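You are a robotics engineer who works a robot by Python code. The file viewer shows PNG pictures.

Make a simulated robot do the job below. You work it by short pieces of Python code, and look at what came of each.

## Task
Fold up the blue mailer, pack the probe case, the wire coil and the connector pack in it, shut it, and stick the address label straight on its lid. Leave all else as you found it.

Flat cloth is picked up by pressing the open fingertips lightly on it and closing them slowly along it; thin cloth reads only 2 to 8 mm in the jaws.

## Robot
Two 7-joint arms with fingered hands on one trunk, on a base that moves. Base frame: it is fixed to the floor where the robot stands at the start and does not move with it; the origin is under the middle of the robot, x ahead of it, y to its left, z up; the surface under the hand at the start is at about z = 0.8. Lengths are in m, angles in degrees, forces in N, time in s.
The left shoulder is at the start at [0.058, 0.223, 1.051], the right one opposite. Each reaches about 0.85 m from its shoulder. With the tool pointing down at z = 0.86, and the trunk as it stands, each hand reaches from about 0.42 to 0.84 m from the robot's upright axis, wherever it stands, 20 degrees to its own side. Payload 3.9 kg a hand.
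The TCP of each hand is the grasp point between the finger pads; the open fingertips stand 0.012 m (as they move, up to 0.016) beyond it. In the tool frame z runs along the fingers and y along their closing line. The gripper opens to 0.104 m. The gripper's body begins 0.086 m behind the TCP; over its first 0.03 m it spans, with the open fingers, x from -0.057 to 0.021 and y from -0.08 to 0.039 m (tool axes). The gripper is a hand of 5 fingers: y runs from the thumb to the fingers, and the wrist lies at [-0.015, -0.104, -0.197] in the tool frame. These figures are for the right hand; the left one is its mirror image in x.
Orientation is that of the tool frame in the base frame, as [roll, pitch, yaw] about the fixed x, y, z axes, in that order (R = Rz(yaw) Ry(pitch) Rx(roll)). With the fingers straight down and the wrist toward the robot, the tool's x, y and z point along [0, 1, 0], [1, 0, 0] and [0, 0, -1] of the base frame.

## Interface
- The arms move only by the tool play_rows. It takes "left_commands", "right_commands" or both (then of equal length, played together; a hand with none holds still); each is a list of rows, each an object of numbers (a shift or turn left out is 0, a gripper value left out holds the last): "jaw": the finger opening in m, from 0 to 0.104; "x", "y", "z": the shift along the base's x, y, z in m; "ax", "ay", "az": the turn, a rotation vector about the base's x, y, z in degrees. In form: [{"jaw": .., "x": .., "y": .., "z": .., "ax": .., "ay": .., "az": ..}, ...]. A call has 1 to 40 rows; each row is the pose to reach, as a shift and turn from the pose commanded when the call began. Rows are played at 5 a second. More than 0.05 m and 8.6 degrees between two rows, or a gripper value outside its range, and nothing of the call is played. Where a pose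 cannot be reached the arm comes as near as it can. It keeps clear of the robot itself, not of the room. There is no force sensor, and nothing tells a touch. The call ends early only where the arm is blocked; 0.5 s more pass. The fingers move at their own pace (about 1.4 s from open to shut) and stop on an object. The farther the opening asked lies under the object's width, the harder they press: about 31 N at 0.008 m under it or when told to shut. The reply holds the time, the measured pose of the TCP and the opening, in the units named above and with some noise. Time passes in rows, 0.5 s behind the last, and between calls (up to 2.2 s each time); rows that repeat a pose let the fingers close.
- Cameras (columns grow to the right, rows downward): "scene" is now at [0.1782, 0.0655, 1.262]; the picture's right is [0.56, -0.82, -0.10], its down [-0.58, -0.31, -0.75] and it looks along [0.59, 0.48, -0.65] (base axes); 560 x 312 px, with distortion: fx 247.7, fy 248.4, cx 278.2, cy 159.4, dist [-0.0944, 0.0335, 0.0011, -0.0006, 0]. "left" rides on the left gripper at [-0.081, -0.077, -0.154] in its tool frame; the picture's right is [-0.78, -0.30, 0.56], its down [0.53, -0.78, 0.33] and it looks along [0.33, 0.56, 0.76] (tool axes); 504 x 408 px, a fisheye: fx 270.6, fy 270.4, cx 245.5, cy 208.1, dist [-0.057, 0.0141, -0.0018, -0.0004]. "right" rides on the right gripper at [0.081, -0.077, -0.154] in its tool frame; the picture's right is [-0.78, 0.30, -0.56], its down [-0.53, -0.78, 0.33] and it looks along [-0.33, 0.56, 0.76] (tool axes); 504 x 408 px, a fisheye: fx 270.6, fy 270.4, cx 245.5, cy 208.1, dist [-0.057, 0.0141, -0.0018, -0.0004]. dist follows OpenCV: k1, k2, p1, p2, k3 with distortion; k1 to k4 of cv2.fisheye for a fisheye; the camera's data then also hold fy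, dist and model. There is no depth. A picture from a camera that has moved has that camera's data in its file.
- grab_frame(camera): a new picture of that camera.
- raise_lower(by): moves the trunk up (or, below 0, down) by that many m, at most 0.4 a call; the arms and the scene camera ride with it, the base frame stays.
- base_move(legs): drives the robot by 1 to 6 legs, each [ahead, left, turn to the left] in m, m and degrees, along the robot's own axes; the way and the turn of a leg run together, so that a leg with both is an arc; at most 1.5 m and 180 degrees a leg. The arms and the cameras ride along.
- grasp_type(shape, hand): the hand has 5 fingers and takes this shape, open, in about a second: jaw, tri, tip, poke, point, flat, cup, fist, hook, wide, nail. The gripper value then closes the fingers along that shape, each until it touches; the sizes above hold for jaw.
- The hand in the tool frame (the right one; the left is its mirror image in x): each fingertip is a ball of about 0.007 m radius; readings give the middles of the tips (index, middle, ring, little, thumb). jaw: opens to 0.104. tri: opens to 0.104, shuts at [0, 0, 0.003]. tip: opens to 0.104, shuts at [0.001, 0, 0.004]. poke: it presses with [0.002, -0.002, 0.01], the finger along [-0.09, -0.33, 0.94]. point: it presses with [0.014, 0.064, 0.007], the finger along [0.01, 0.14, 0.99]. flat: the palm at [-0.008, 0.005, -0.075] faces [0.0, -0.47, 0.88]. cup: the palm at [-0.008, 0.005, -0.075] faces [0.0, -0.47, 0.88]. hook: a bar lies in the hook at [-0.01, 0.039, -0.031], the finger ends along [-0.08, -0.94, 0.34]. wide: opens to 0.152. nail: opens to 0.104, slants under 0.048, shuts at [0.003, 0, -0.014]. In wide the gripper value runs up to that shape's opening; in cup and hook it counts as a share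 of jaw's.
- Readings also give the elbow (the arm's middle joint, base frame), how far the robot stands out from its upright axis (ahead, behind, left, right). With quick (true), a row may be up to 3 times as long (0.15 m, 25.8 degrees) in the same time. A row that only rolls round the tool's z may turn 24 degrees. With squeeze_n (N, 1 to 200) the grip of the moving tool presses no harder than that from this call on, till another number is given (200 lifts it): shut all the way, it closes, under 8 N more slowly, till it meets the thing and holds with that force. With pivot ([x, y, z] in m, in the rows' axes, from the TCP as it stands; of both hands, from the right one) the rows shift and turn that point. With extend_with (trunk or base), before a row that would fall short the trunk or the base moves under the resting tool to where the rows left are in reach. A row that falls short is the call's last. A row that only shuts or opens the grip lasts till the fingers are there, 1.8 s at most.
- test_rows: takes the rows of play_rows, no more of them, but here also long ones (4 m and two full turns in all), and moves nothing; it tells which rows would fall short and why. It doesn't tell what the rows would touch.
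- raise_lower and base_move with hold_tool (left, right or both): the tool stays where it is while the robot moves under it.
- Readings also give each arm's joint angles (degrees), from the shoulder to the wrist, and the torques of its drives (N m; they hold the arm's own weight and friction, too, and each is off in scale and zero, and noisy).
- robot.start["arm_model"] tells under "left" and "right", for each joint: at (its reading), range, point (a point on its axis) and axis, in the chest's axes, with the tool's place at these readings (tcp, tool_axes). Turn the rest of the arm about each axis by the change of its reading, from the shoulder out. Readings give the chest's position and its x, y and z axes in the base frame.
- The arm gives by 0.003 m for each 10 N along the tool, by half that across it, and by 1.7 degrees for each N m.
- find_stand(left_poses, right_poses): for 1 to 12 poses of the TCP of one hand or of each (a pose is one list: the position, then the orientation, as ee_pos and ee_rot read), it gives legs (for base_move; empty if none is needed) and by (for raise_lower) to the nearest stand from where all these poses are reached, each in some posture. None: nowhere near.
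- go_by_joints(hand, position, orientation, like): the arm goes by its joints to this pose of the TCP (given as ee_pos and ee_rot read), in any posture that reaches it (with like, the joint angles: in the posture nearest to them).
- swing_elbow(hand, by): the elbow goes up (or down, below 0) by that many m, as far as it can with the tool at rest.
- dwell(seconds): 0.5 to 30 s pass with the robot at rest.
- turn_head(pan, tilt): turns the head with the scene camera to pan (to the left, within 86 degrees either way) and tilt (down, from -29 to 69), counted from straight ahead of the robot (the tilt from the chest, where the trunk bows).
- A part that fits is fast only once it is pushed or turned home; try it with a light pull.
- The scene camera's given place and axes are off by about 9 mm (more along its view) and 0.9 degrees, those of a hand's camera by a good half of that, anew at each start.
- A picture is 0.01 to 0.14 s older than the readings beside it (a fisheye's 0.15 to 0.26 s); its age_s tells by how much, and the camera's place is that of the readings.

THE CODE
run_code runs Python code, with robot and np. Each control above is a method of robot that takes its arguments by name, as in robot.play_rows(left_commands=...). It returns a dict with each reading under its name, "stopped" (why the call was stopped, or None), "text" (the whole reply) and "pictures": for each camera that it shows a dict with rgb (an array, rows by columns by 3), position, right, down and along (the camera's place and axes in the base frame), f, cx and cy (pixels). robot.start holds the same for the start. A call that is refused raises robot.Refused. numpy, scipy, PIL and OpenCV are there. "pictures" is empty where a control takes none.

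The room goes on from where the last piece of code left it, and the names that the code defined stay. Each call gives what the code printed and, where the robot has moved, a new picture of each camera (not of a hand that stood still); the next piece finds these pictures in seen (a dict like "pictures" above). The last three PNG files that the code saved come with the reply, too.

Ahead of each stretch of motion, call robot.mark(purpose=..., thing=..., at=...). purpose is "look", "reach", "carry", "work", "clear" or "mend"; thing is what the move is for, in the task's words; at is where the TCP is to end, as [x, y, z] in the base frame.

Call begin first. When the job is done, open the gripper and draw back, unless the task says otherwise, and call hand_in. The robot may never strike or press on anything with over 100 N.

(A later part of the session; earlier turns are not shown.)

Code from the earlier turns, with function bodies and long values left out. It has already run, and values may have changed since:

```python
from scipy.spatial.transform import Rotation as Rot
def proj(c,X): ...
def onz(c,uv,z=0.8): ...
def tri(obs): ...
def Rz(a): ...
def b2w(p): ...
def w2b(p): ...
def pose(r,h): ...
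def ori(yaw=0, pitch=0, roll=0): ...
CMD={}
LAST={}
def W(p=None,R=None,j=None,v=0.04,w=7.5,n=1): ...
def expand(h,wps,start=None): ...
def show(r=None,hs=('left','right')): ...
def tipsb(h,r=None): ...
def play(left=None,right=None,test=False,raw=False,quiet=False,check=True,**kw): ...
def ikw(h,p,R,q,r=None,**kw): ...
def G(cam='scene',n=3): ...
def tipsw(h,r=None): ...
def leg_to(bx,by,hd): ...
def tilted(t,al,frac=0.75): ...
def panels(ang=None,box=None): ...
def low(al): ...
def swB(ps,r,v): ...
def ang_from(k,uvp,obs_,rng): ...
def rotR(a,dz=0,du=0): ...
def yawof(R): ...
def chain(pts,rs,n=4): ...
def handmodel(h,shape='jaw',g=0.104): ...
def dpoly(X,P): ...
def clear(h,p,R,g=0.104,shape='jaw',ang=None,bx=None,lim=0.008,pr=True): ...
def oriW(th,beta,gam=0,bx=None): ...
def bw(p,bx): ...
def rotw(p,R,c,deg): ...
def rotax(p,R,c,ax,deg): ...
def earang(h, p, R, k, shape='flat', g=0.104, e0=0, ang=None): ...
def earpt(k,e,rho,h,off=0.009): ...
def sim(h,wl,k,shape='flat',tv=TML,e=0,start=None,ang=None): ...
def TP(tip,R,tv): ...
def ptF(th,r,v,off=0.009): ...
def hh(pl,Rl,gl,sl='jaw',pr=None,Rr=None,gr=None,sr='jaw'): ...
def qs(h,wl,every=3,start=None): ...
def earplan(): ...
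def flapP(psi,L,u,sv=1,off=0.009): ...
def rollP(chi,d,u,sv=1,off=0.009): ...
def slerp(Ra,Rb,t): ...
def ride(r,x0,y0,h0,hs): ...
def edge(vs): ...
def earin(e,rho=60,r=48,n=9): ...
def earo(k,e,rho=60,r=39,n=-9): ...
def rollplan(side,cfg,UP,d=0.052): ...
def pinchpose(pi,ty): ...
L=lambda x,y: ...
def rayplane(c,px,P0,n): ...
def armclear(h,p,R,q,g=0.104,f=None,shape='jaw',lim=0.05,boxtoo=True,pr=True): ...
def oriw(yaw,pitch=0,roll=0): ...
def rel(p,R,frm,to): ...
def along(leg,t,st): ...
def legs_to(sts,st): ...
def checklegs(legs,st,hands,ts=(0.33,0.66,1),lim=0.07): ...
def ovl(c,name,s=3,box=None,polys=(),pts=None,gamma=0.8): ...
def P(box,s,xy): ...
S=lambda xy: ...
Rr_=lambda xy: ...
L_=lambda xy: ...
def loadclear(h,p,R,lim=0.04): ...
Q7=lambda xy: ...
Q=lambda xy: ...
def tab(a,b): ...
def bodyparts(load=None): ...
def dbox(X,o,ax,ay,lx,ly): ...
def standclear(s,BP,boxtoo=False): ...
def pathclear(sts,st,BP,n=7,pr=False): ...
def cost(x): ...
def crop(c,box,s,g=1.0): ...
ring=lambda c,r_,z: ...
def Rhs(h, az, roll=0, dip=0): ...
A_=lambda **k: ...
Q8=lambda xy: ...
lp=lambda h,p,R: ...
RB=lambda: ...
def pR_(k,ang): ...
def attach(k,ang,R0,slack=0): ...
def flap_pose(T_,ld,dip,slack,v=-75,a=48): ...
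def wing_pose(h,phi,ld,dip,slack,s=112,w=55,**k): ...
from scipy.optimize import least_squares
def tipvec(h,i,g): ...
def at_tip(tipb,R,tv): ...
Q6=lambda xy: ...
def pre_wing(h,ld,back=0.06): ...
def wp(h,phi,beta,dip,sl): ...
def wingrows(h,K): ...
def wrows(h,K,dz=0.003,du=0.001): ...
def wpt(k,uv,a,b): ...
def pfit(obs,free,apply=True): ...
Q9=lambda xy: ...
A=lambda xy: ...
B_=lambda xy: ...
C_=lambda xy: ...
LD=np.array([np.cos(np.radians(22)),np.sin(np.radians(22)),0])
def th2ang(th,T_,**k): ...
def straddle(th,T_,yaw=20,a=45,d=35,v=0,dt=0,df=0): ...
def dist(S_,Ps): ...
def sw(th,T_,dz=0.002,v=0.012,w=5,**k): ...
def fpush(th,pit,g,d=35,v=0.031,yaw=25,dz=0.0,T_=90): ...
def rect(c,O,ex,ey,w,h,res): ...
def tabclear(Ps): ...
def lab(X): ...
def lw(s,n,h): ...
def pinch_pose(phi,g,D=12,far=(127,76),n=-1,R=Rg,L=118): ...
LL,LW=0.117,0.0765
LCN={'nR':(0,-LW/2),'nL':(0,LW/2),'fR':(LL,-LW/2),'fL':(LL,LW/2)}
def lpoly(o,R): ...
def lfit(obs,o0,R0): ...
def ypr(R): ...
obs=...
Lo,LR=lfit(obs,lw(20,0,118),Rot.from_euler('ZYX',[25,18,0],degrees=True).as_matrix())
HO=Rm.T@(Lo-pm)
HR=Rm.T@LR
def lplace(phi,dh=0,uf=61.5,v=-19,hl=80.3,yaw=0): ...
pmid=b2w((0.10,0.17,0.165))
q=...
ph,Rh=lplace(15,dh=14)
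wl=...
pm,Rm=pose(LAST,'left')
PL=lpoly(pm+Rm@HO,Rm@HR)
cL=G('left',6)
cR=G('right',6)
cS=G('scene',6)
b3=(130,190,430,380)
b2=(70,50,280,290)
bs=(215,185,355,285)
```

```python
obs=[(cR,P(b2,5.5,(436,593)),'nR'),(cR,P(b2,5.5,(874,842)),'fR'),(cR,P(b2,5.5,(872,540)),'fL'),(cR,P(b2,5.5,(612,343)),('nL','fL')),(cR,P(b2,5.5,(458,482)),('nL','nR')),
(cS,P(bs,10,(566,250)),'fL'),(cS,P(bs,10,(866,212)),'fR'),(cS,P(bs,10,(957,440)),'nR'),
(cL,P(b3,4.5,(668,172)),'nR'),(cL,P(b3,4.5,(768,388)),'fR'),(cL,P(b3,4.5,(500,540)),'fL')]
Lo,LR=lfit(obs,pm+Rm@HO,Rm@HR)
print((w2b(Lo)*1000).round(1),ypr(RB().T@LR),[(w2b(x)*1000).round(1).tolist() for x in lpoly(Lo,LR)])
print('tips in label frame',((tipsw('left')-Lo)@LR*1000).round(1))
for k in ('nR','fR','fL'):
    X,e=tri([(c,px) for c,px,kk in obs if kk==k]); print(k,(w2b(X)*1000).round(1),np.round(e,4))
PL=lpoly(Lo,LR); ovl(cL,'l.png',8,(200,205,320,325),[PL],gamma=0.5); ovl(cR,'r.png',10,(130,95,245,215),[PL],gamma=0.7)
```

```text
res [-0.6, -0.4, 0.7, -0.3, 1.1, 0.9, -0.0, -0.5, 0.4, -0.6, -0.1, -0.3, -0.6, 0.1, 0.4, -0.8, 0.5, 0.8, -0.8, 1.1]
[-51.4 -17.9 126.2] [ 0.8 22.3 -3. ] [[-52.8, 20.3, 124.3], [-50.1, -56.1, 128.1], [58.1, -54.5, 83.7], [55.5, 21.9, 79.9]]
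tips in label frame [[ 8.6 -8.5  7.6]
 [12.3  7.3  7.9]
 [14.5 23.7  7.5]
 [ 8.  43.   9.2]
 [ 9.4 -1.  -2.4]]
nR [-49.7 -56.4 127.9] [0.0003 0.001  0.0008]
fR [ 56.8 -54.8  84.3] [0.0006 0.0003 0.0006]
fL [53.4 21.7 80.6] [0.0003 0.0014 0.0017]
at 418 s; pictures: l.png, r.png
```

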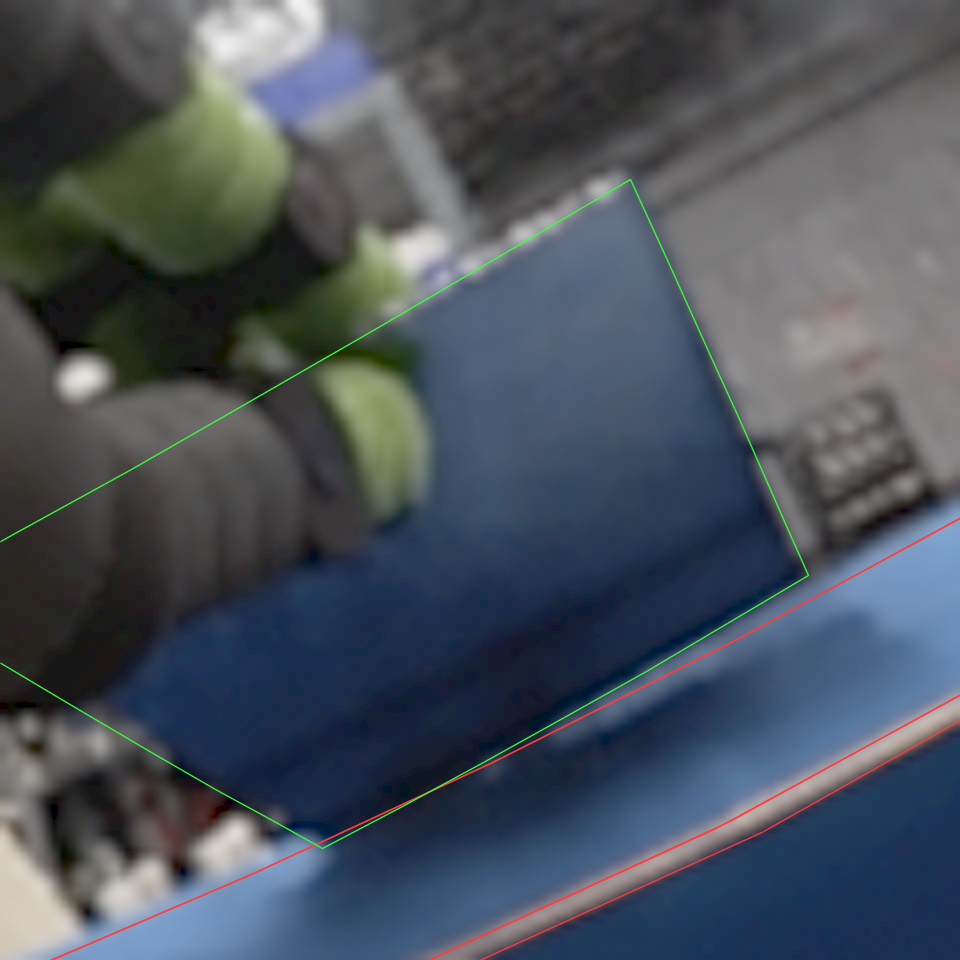

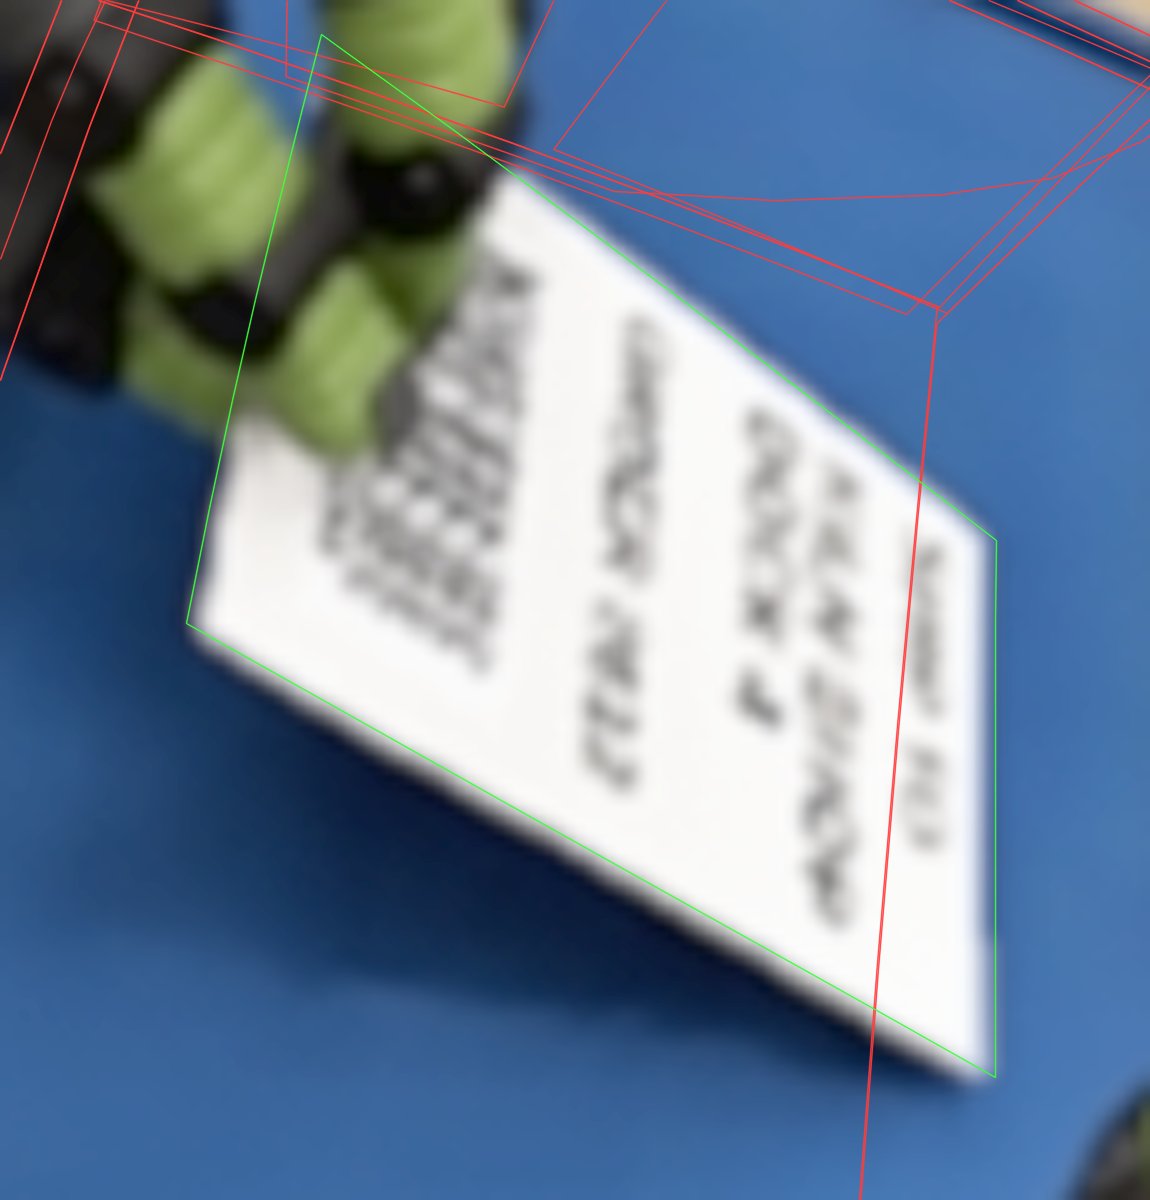

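```python
piv=Lo+LR@[0.0095,0,0]; Rv=LR@Rot.from_euler('y',-7.3,degrees=True).as_matrix(); ov=piv-Rv@[0.0095,0,0]
HO=Rm.T@(ov-pm); HR=Rm.T@Rv
p1,R1=lplace(15,uf=57,v=-17.5,hl=80.8)
# keep the present offset between command and reading
dp=CMD['left'][0]-pm; dR=CMD['left'][1]@Rm.T
print((w2b(p1)*1000).round(1),np.degrees(Rot.from_matrix(RB().T@R1@Rm.T@RB()).as_rotvec()).round(1),(dp*1000).round(1)); clear('left',p1,R1,0.008,lim=0.02)
r=play(left=[W(p1+dp,dR@R1,n=3)])
print(LAST['left_fingertips'])
pm,Rm=pose(LAST,'left'); PL=lpoly(pm+Rm@HO,Rm@HR)
cL=G('left',6); cR=G('right',6); cS=G('scene',6)
ovl(cL,'l.png',4.5,b3,[PL],gamma=0.6); ovl(cR,'r.png',5.5,b2,[PL],gamma=0.9); ovl(cS,'s.png',10,bs,[PL],gamma=0.7)
```

```text
[-49.  -18.9 111.9] [ 2.8  0.  -2. ] [ 0.4 -0.5 -2. ]
   thumb-F:10 thumb-lid:13 thumb-T:13
rows 3 t 419.4
left box [-50.1 -20.1 112.1] err mm [-1.5 -0.6  2.2] deg [-0.4 -0.4  0.1] w 0.0 q [10.7, 14.2, -49.7, 113.3, -84.4, -35.8, 85.7] tq [5.94, -1.66, 1.88, 6.55, -0.48, 0.04, 0.0]
[[-0.0047, 0.005, 0.0045], [0.0109, 0.004, 0.0031], [0.0269, 0.0019, 0.0], [0.0434, 0.0006, -0.0119], [0.0008, -0.0062, 0.0025]]
at 419 s; pictures: scene, left, l.png, r.png, s.png
```

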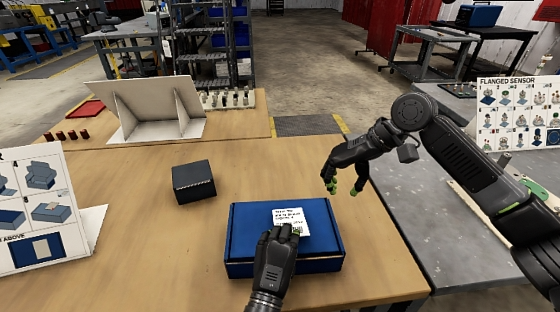

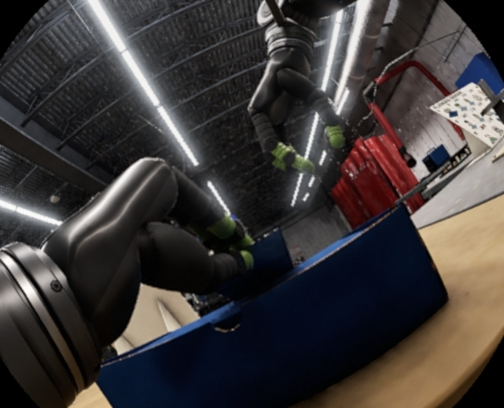

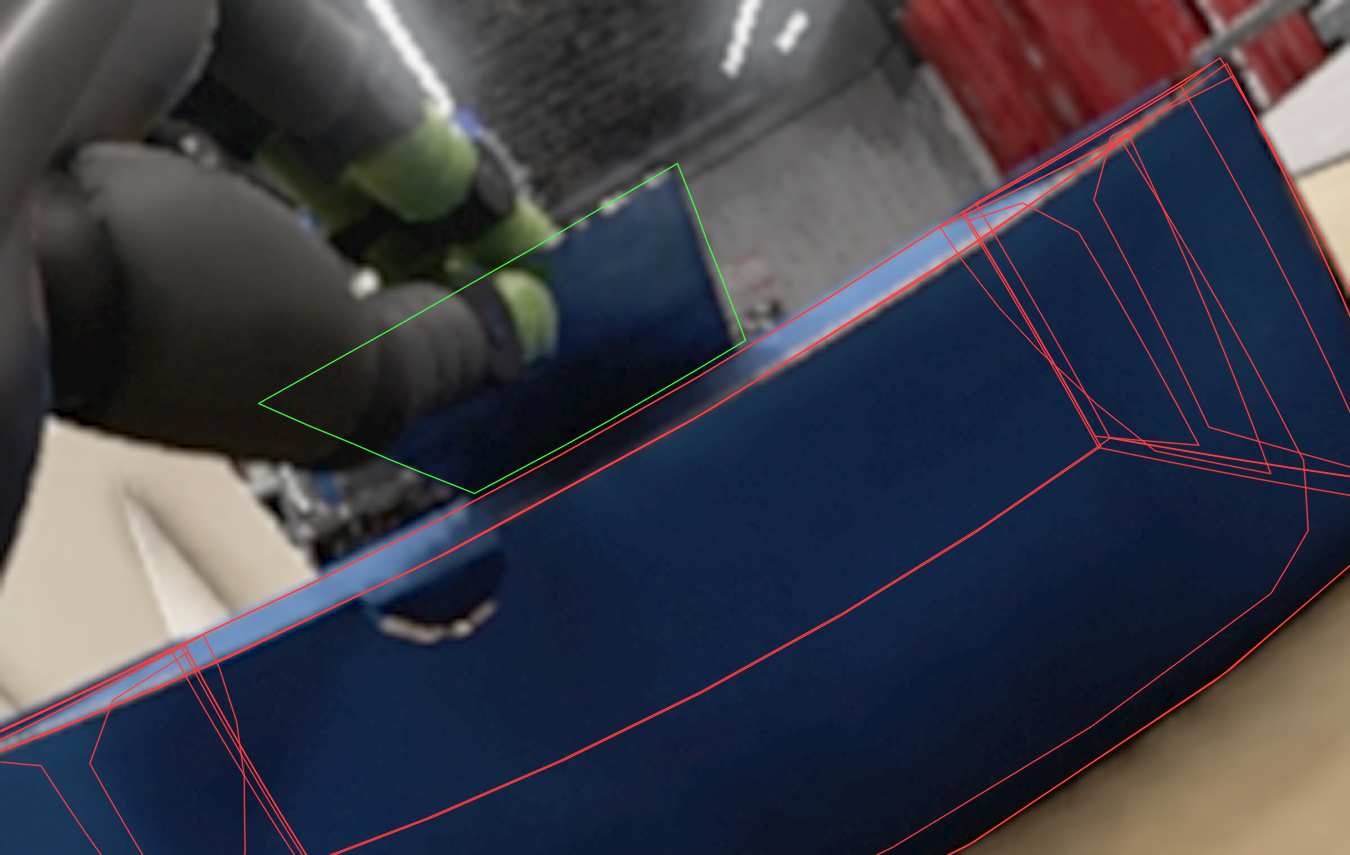

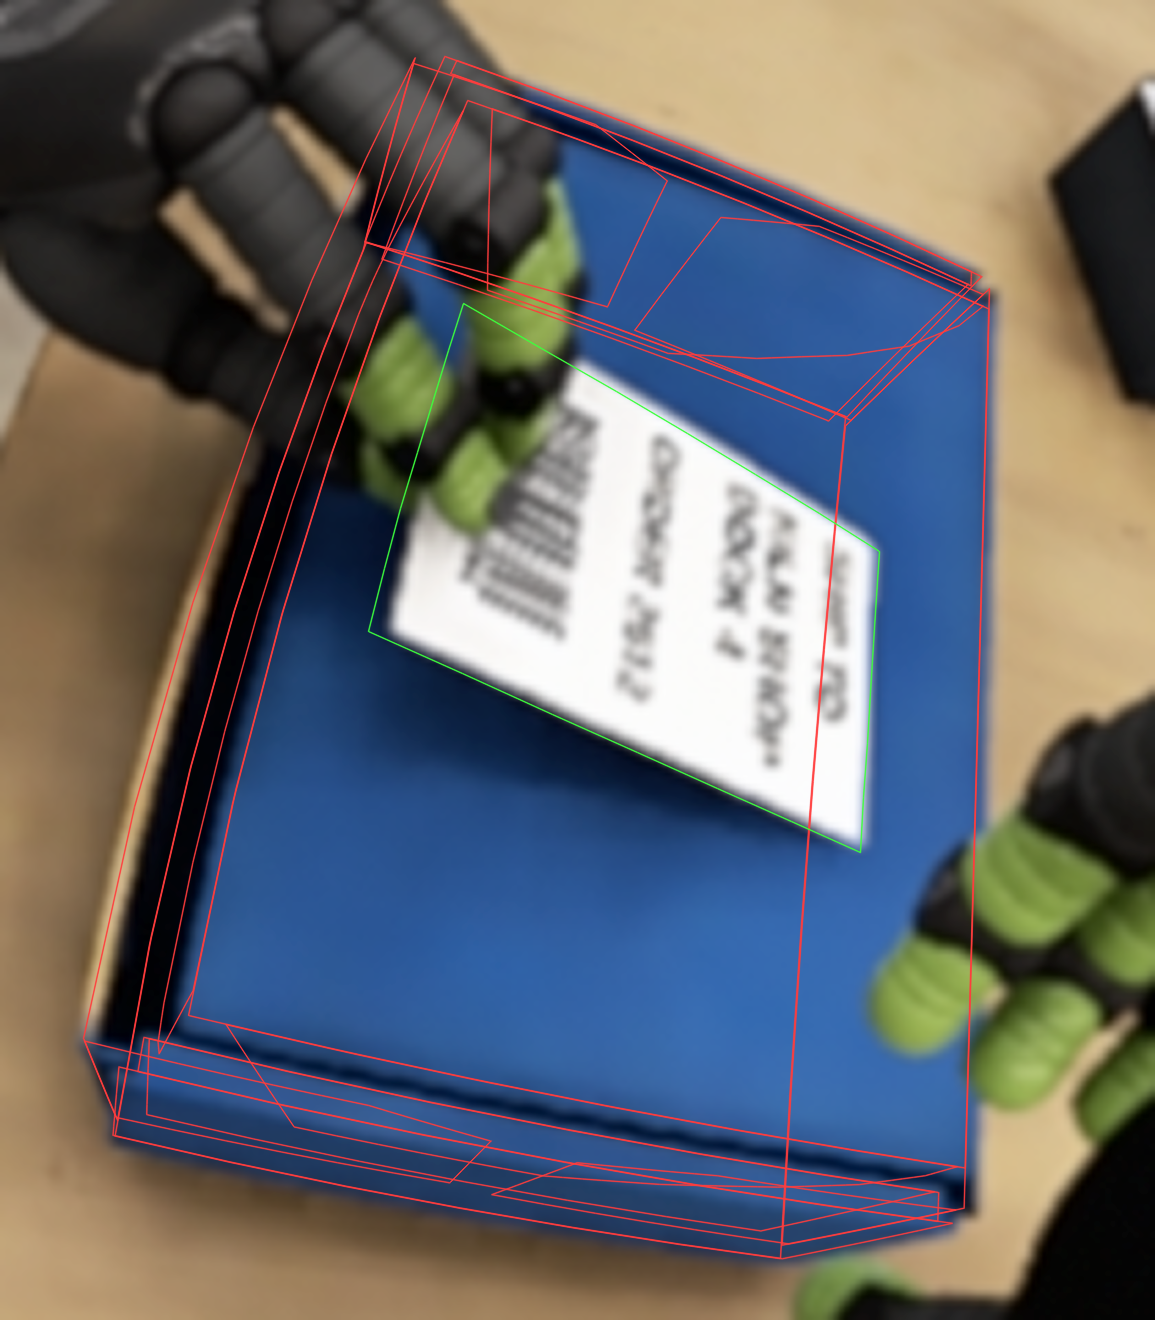

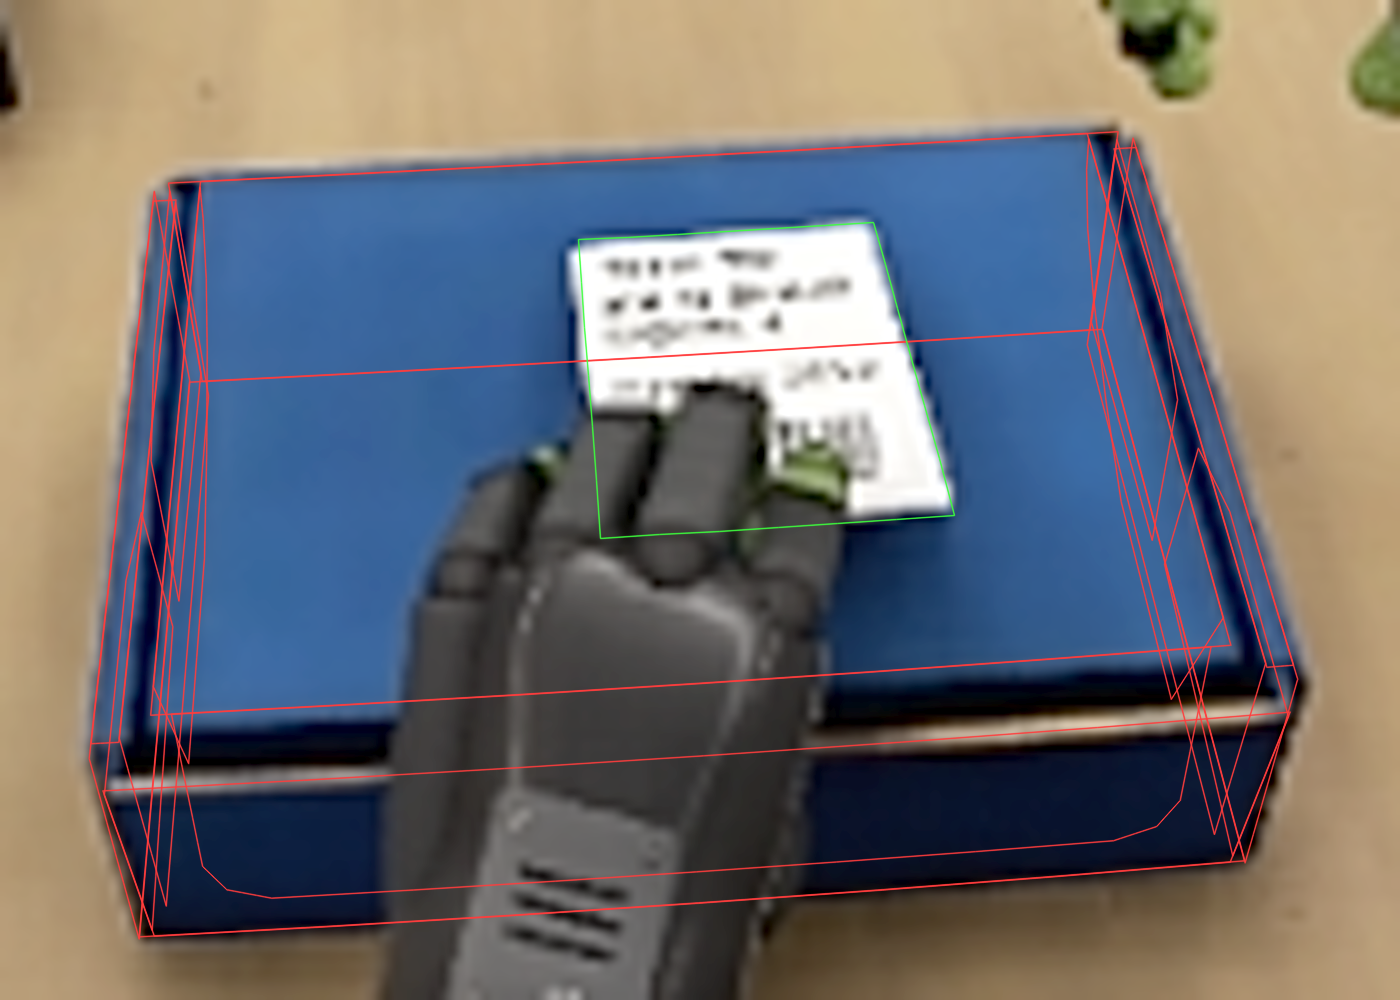

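```python
from scipy.ndimage import map_coordinates
def edge_pts(c,X0,X1,t0,t1,n=14,w=5,ch=0,sign=1):
    # sub-pixel edge along the projected 3-D segment; strongest gradient of channel ch
    im=c['rgb'][...,ch].astype(float) if ch>=0 else c['rgb'].astype(float).mean(2); out=[]
    for t in np.linspace(t0,t1,n):
        a=np.ravel(proj(c,(X0+t*(X1-X0))[None]))[:2]; b=np.ravel(proj(c,(X0+(t+0.01)*(X1-X0))[None]))[:2]
        d=(b-a)/np.linalg.norm(b-a); nn=np.array([-d[1],d[0]]); s=np.arange(-w,w+0.01,0.1)
        pr=np.mean([map_coordinates(im,[(a+k*d)[1]+s*nn[1],(a+k*d)[0]+s*nn[0]],order=1) for k in (-1,0,1)],0)
        g=np.convolve(np.gradient(pr),np.ones(9)/9,'same')*sign if sign else np.abs(np.convolve(np.gradient(pr),np.ones(9)/9,'same'))
        i=np.argmax(g); m=slice(max(0,i-10),i+11); ww=np.maximum(g[m]-0.3*g[i],0); out.append(a+nn*(s[m]@ww/ww.sum()))
    return np.array(out)
def lside(k): return [pm+Rm@HO+Rm@HR@np.array([*LCN[a],0]) for a in k]
def label_obs(PLd,spec):
    obs=[]
    for c,k,t0,t1 in spec:
        for px in edge_pts(c,PLd[k[0]],PLd[k[1]],t0,t1,n=8,w=5,sign=0): obs.append((c,px,k))
    return obs
PLd=dict(zip(('nL','nR','fR','fL'),PL))
spec=[(cR,('nR','fR'),0.12,0.9),(cR,('fL','fR'),0.1,0.9),(cR,('nL','fL'),0.42,0.92),(cR,('nR','nL'),0.08,0.25),(cS,('nR','fR'),0.1,0.9),(cS,('fL','fR'),0.1,0.9),(cS,('nL','fL'),0.6,0.92),(cS,('nR','nL'),0.08,0.22)]
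obs=label_obs(PLd,spec)
Lo,LR=lfit(obs,pm+Rm@HO,Rm@HR)
print((w2b(Lo)*1000).round(1),ypr(RB().T@LR),[(w2b(x)*1000).round(1).tolist() for x in lpoly(Lo,LR)])
def linedir(c,P_,z):
    X=np.array([w2b(np.ravel(onz(c,p,z))) for p in P_])*1000; k=np.polyfit(X[:,1],X[:,0],1); return round(-np.degrees(np.arctan(k[0])),2),round(k[1],1)
for c in (cS,cR):
    print(c['name'],'label far',linedir(c,[px for cc_,px,k in obs if cc_ is c and k==('fL','fR')],0.8805),
      'hinge',linedir(c,edge_pts(c,b2w((0.086,0.11,0.080)),b2w((0.086,-0.11,0.080)),0,1 if c is cS else 0.68,w=4,sign=0),0.880))
```

```text
res [-0.5, -0.2, -0.0, -0.1, -0.0, 0.1, 0.1, 0.2, 0.5, 0.9, 0.6, 0.3, -0.0, -0.3, -0.5, -0.0, -0.2, -0.3, -0.3, -0.3, -0.1, -0.1, -0.1, -0.1, 0.2, 0.1, 0.4, 0.3, 0.2, 0.3, 0.3, 0.1, -0.0, 0.1, 0.3, 0.3, 0.3, 0.2, 0.4, 0.5, -0.1, -0.0, 0.2, 0.1, -0.2, -0.1, 0.0, -0.4, 0.0, 0.1, 0.3, 0.4, 0.3, 0.0, -0.0, 0.1, -0.6, -0.5, -0.5, -0.5, -0.5, -0.5, -0.5, -0.5]
[-54.9 -18.7 113.1] [ 1.5 17.3  0.8] [[-55.7, 19.6, 113.6], [-54.1, -56.9, 112.6], [57.6, -54.0, 77.9], [56.0, 22.5, 78.9]]
scene label far (np.float64(1.35), np.float64(54.7)) hinge (np.float64(-0.12), np.float64(86.5))
right label far (np.float64(2.23), np.float64(54.7)) hinge (np.float64(0.32), np.float64(86.8))
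at 419 s; pictures: none, as the robot has not moved
```

```python
cen=Lo+LR@[LL,0,0]; Rc=Rz(np.radians(-1.5))
pL=cen+Rc@(CMD['left'][0]-cen); RL=Rc@CMD['left'][1]
Rpr=ori(82,-2,0); g=0.03
ti,tt,tm=tipvec('right',0,g),tipvec('right',4,g),tipvec('right',1,g)
def rpress(u,h,v=-17): return b2w(np.array([u,v,h])/1000)-Rpr@((ti+tt)/2)
wlR=[W(rpress(46,118,-30),Rpr,g,v=0.03),W(rpress(46,98),v=0.014),W(rpress(46,88.7),v=0.005)]
q=np.array(LAST['right_joint angles'])
for p,R,j in expand('right',wlR):
    q,e,a,Ps=ikw('right',p,R,q,it=40); print([(w2b(p+R@t)*1000).round(1).tolist() for t in (ti,tm,tt)],hh(pL,RL,0.0,'jaw',p,R,j),q.round())
robot.mark(purpose='work',thing='address label (hold its far end on the lid)',at=[float(x) for x in wlR[-1]['p']])
tq0=np.array(LAST['right_joint torques'])
r=play(left=[W(pL,RL,n=2)],right=wlR)
print(tipsb('right')[[0,1,2,4]]*1000)
cL=G('left',6); cR=G('right',6); cS=G('scene',6)
pm,Rm=pose(LAST,'left'); PL=np.array([cen+Rc@(x-cen) for x in lpoly(Lo,LR)])
ovl(cL,'l.png',4.5,b3,[PL],gamma=0.6); ovl(cR,'r.png',3.5,(20,60,340,380),[PL],gamma=0.9); ovl(cS,'s.png',10,bs,[PL],gamma=0.7)
```

```text
[[26.7, -95.3, 156.3], [42.9, -100.5, 155.3], [18.8, -139.9, 158.9]] 0.096 [ 84.  36. -67.  82.  97. -75. -33.]
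[[31.6, -73.2, 146.4], [48.0, -77.7, 145.4], [25.6, -118.2, 149.0]] 0.083 [ 85.  33. -70.  79.  98. -74. -35.]
[[36.4, -51.2, 136.5], [53.0, -55.0, 135.5], [32.3, -96.4, 139.1]] 0.075 [ 85.  29. -71.  76.  98. -73. -37.]
[[41.3, -29.3, 126.6], [58.0, -32.4, 125.6], [39.1, -74.5, 129.2]] 0.07 [ 84.  25. -71.  72.  98. -73. -40.]
[[46.2, -7.3, 116.7], [63.0, -9.7, 115.7], [45.8, -52.7, 119.3]] 0.07 [ 84.  21. -72.  68.  98. -73. -43.]
[[46.2, -0.8, 106.7], [63.0, -3.2, 105.7], [45.8, -46.2, 109.3]] 0.069 [ 83.  20. -72.  68.  97. -72. -43.]
[[46.2, 5.7, 96.7], [63.0, 3.3, 95.7], [45.8, -39.7, 99.3]] 0.07 [ 82.  19. -72.  67.  96. -72. -43.]
[[46.2, 5.7, 92.1], [63.0, 3.3, 91.1], [45.8, -39.7, 94.6]] 0.07 [ 81.  19. -72.  67.  96. -71. -43.]
[[46.2, 5.7, 87.4], [63.0, 3.3, 86.4], [45.8, -39.7, 90.0]] 0.07 [ 81.  19. -71.  67.  95. -71. -43.]
rows 9 t 422.5
left box [-49.4 -17.7 111.2] err mm [-0.8 -1.   1.3] deg [-0.2 -0.2  0.1] w 0.0 q [10.9, 15.4, -49.3, 113.9, -82.9, -34.2, 85.8] tq [7.47, -1.94, 1.36, 7.76, -0.74, 0.55, 0.0]
right box [ 48.2 -15.6  97. ] err mm [-0.9  1.2  5.8] deg [0.5 0.3 0.6] w 0.0287 q [72.9, 14.5, -54.7, 66.2, 82.2, -80.2, -44.6] tq [13.64, 0.57, 2.03, 2.05, -0.36, 0.16, -0.01]
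[[ 44.2398   4.839   92.326 ]
 [ 61.69     4.8752  92.0451]
 [ 78.511    2.1808  96.0406]
 [ 44.9905 -38.1721  94.6967]]
at 423 s; pictures: scene, right, l.png, r.png, s.png
```

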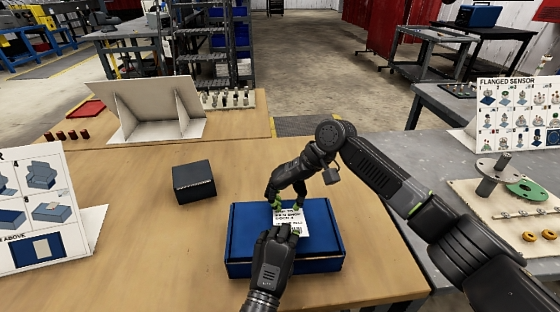

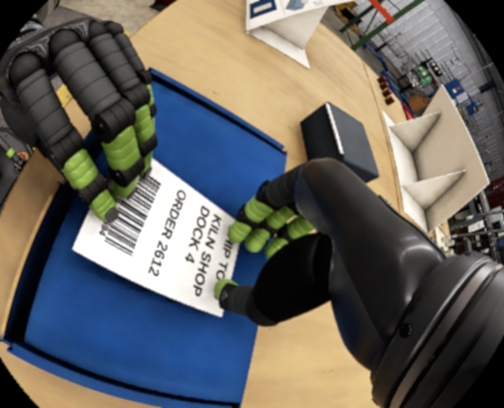

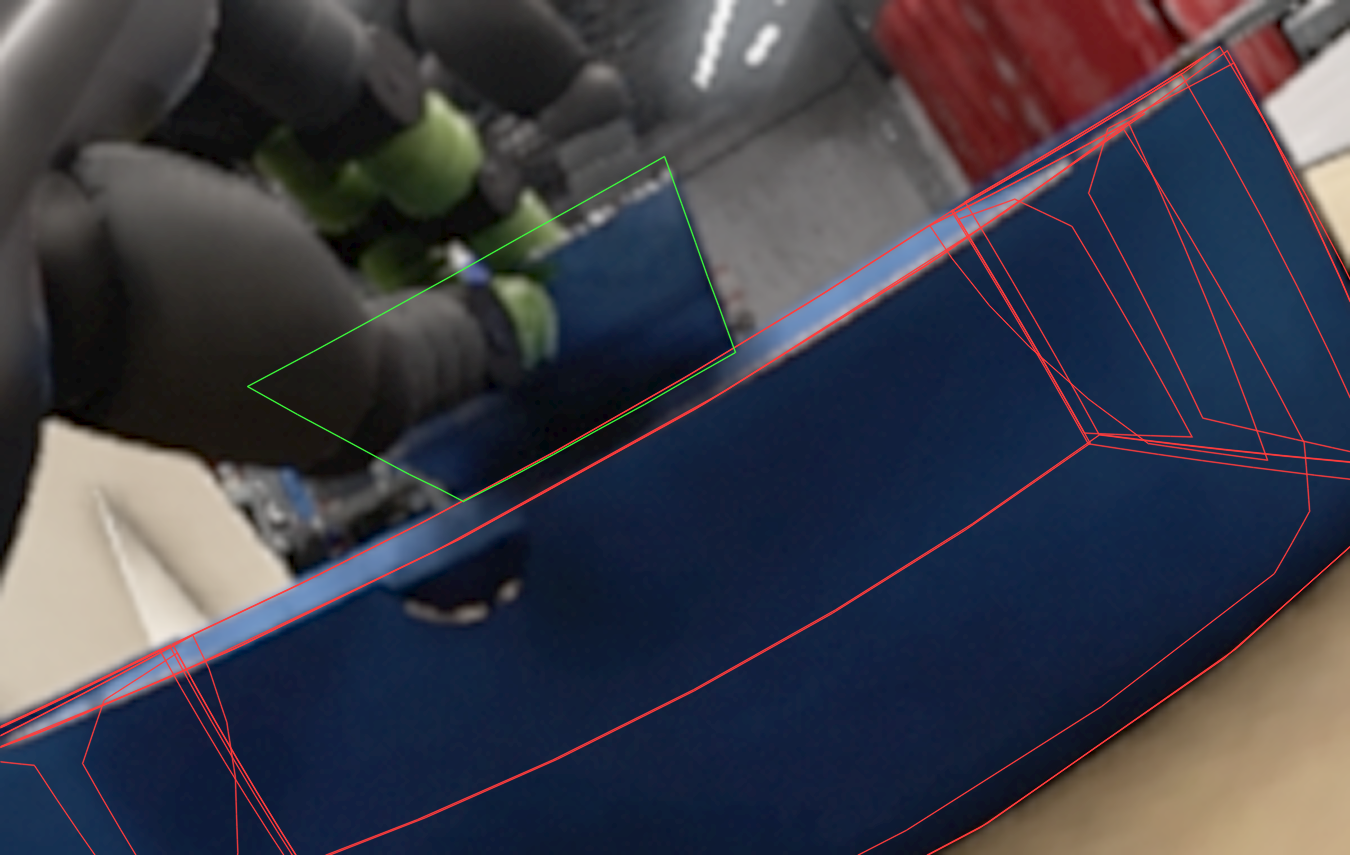

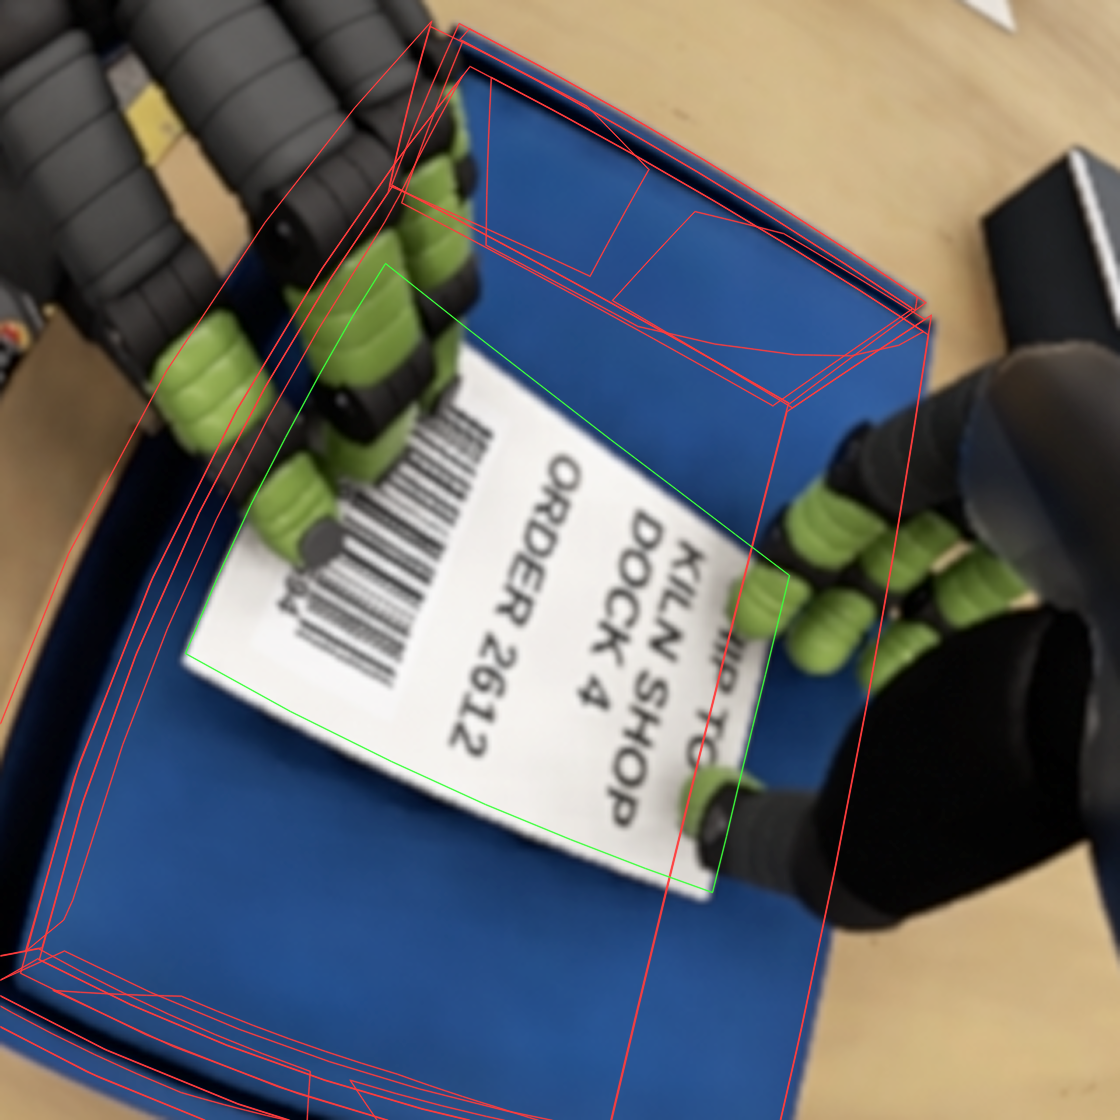

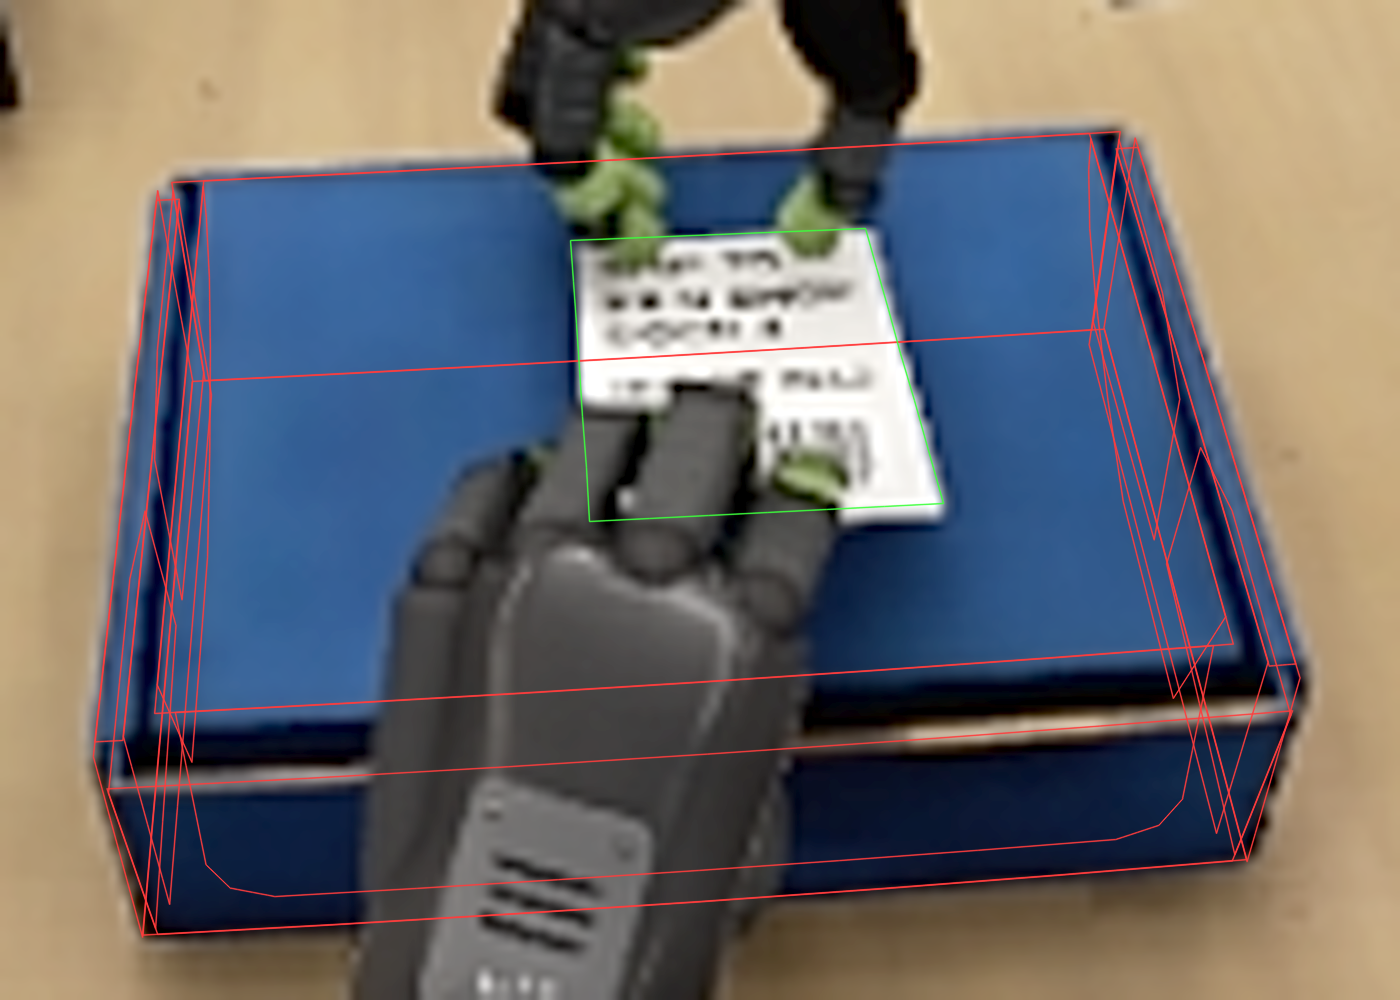

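```python
p0,R0=CMD['left'][0].copy(),CMD['left'][1].copy(); U=RB()[:,0]; V=RB()[:,1]
wlL=[W(p0+[0,0,0.001],j=0.013,n=1),W(p0-0.012*U+[0,0,0.001],n=2),W(p0-0.032*U+[0,0,0.003],v=0.011),W(p0-0.055*U+0.04*V+[0,0,0.025],j=0.03,v=0.025),W(p0-0.04*U+0.17*V+[0,0,0.055],Rz(np.radians(8))@R0,j=0.06,v=0.035)]
q=np.array(LAST['left_joint angles'])
for i,(p,R,j) in enumerate(expand('left',wlL)):
    print(i,(w2b(p)*1000).round(),end=' '); q=armclear('left',p,R,q,j,lim=0.02)
robot.mark(purpose='clear',thing='address label',at=[float(x) for x in wlL[-1]['p']])
r=play(left=wlL); show(r,['right'])
print(tipsb('right')[[0,1,2,4]]*1000)
cL=G('left',6); cR=G('right',6); cS=G('scene',6)
PL=lpoly(b2w((-0.0605,-0.017,0.0795)),RB())
ovl(cL,'l.png',2.5,None,[PL],gamma=0.6); ovl(cR,'r.png',3.5,(20,60,340,380),[PL],gamma=0.9); ovl(cS,'s.png',10,bs,[PL],gamma=0.7)
```

```text
0 [-49. -17. 111.] left [ 20.  21. -60. 115. -76. -46.  87.] e0.000 elbow [0.02 0.38 0.84] {'thumb': ('F', 0.01)}
1 [-55. -17. 111.] left [ 20.  22. -60. 116. -76. -46.  87.] e0.000 elbow [0.02 0.39 0.84] {'thumb': ('F', 0.01)}
2 [-61. -17. 111.] left [ 19.  22. -61. 116. -77. -47.  86.] e0.000 elbow [0.02 0.39 0.84] {'thumb': ('F', 0.01)}
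3 [-71. -17. 112.] left [ 18.  22. -61. 118. -78. -47.  85.] e0.000 elbow [0.01 0.39 0.84] {'thumb': ('F', 0.012)}
4 [-81. -17. 113.] left [ 16.  22. -62. 119. -78. -48.  85.] e0.000 elbow [0.   0.39 0.83] {'thumb': ('F', 0.013)}
5 [-88.  -3. 120.] left [ 14.  24. -60. 122. -78. -47.  83.] e0.000 elbow [-0.01  0.4   0.84] {'thumb': ('F', 0.019)}
6 [-96.  10. 128.] left [ 12.  26. -59. 126. -77. -46.  82.] e0.000 elbow [-0.02  0.41  0.84] {}
7 [-104.   23.  135.] left [ 10.  28. -57. 129. -76. -46.  81.] e0.000 elbow [-0.03  0.42  0.84] {}
8 [-100.   56.  142.] left [  8.  32. -53. 132. -75. -45.  82.] e0.000 elbow [-0.04  0.44  0.85] {}
9 [-96.  88. 150.] left [  5.  36. -48. 135. -74. -45.  83.] e0.000 elbow [-0.05  0.46  0.86] {}
10 [-92. 121. 157.] left [  2.  39. -43. 137. -72. -45.  84.] e0.000 elbow [-0.07  0.48  0.87] {}
11 [-89. 153. 165.] left [ -2.  43. -37. 139. -71. -44.  87.] e0.000 elbow [-0.08  0.49  0.89] {}
rows 12 t 425.5
left box [-90.  151.2 167.4] err mm [-1.3 -2.1  2.5] deg [-0.1 -0.1 -0.4] w 0.058 q [-4.5, 40.1, -33.1, 138.6, -72.5, -39.6, 86.3] tq [3.64, 5.03, 2.51, 5.94, -0.77, -0.12, -0.06]
right box [ 47.5 -13.   91.7] err mm [-1.6  3.9  0.5] deg [0.3 0.5 0.5] w 0.0286 q [72.7, 14.5, -54.9, 66.1, 82.0, -80.0, -44.7] tq [16.36, 0.35, 3.06, 2.84, -0.13, 0.0, 0.08]
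[[ 44.2346   9.4927  86.1648]
 [ 61.0216   7.4903  86.6107]
 [ 77.8476   4.787   90.5791]
 [ 44.2555 -35.5147  89.5163]]
at 425 s; pictures: scene, right, left, l.png, r.png, s.png
```

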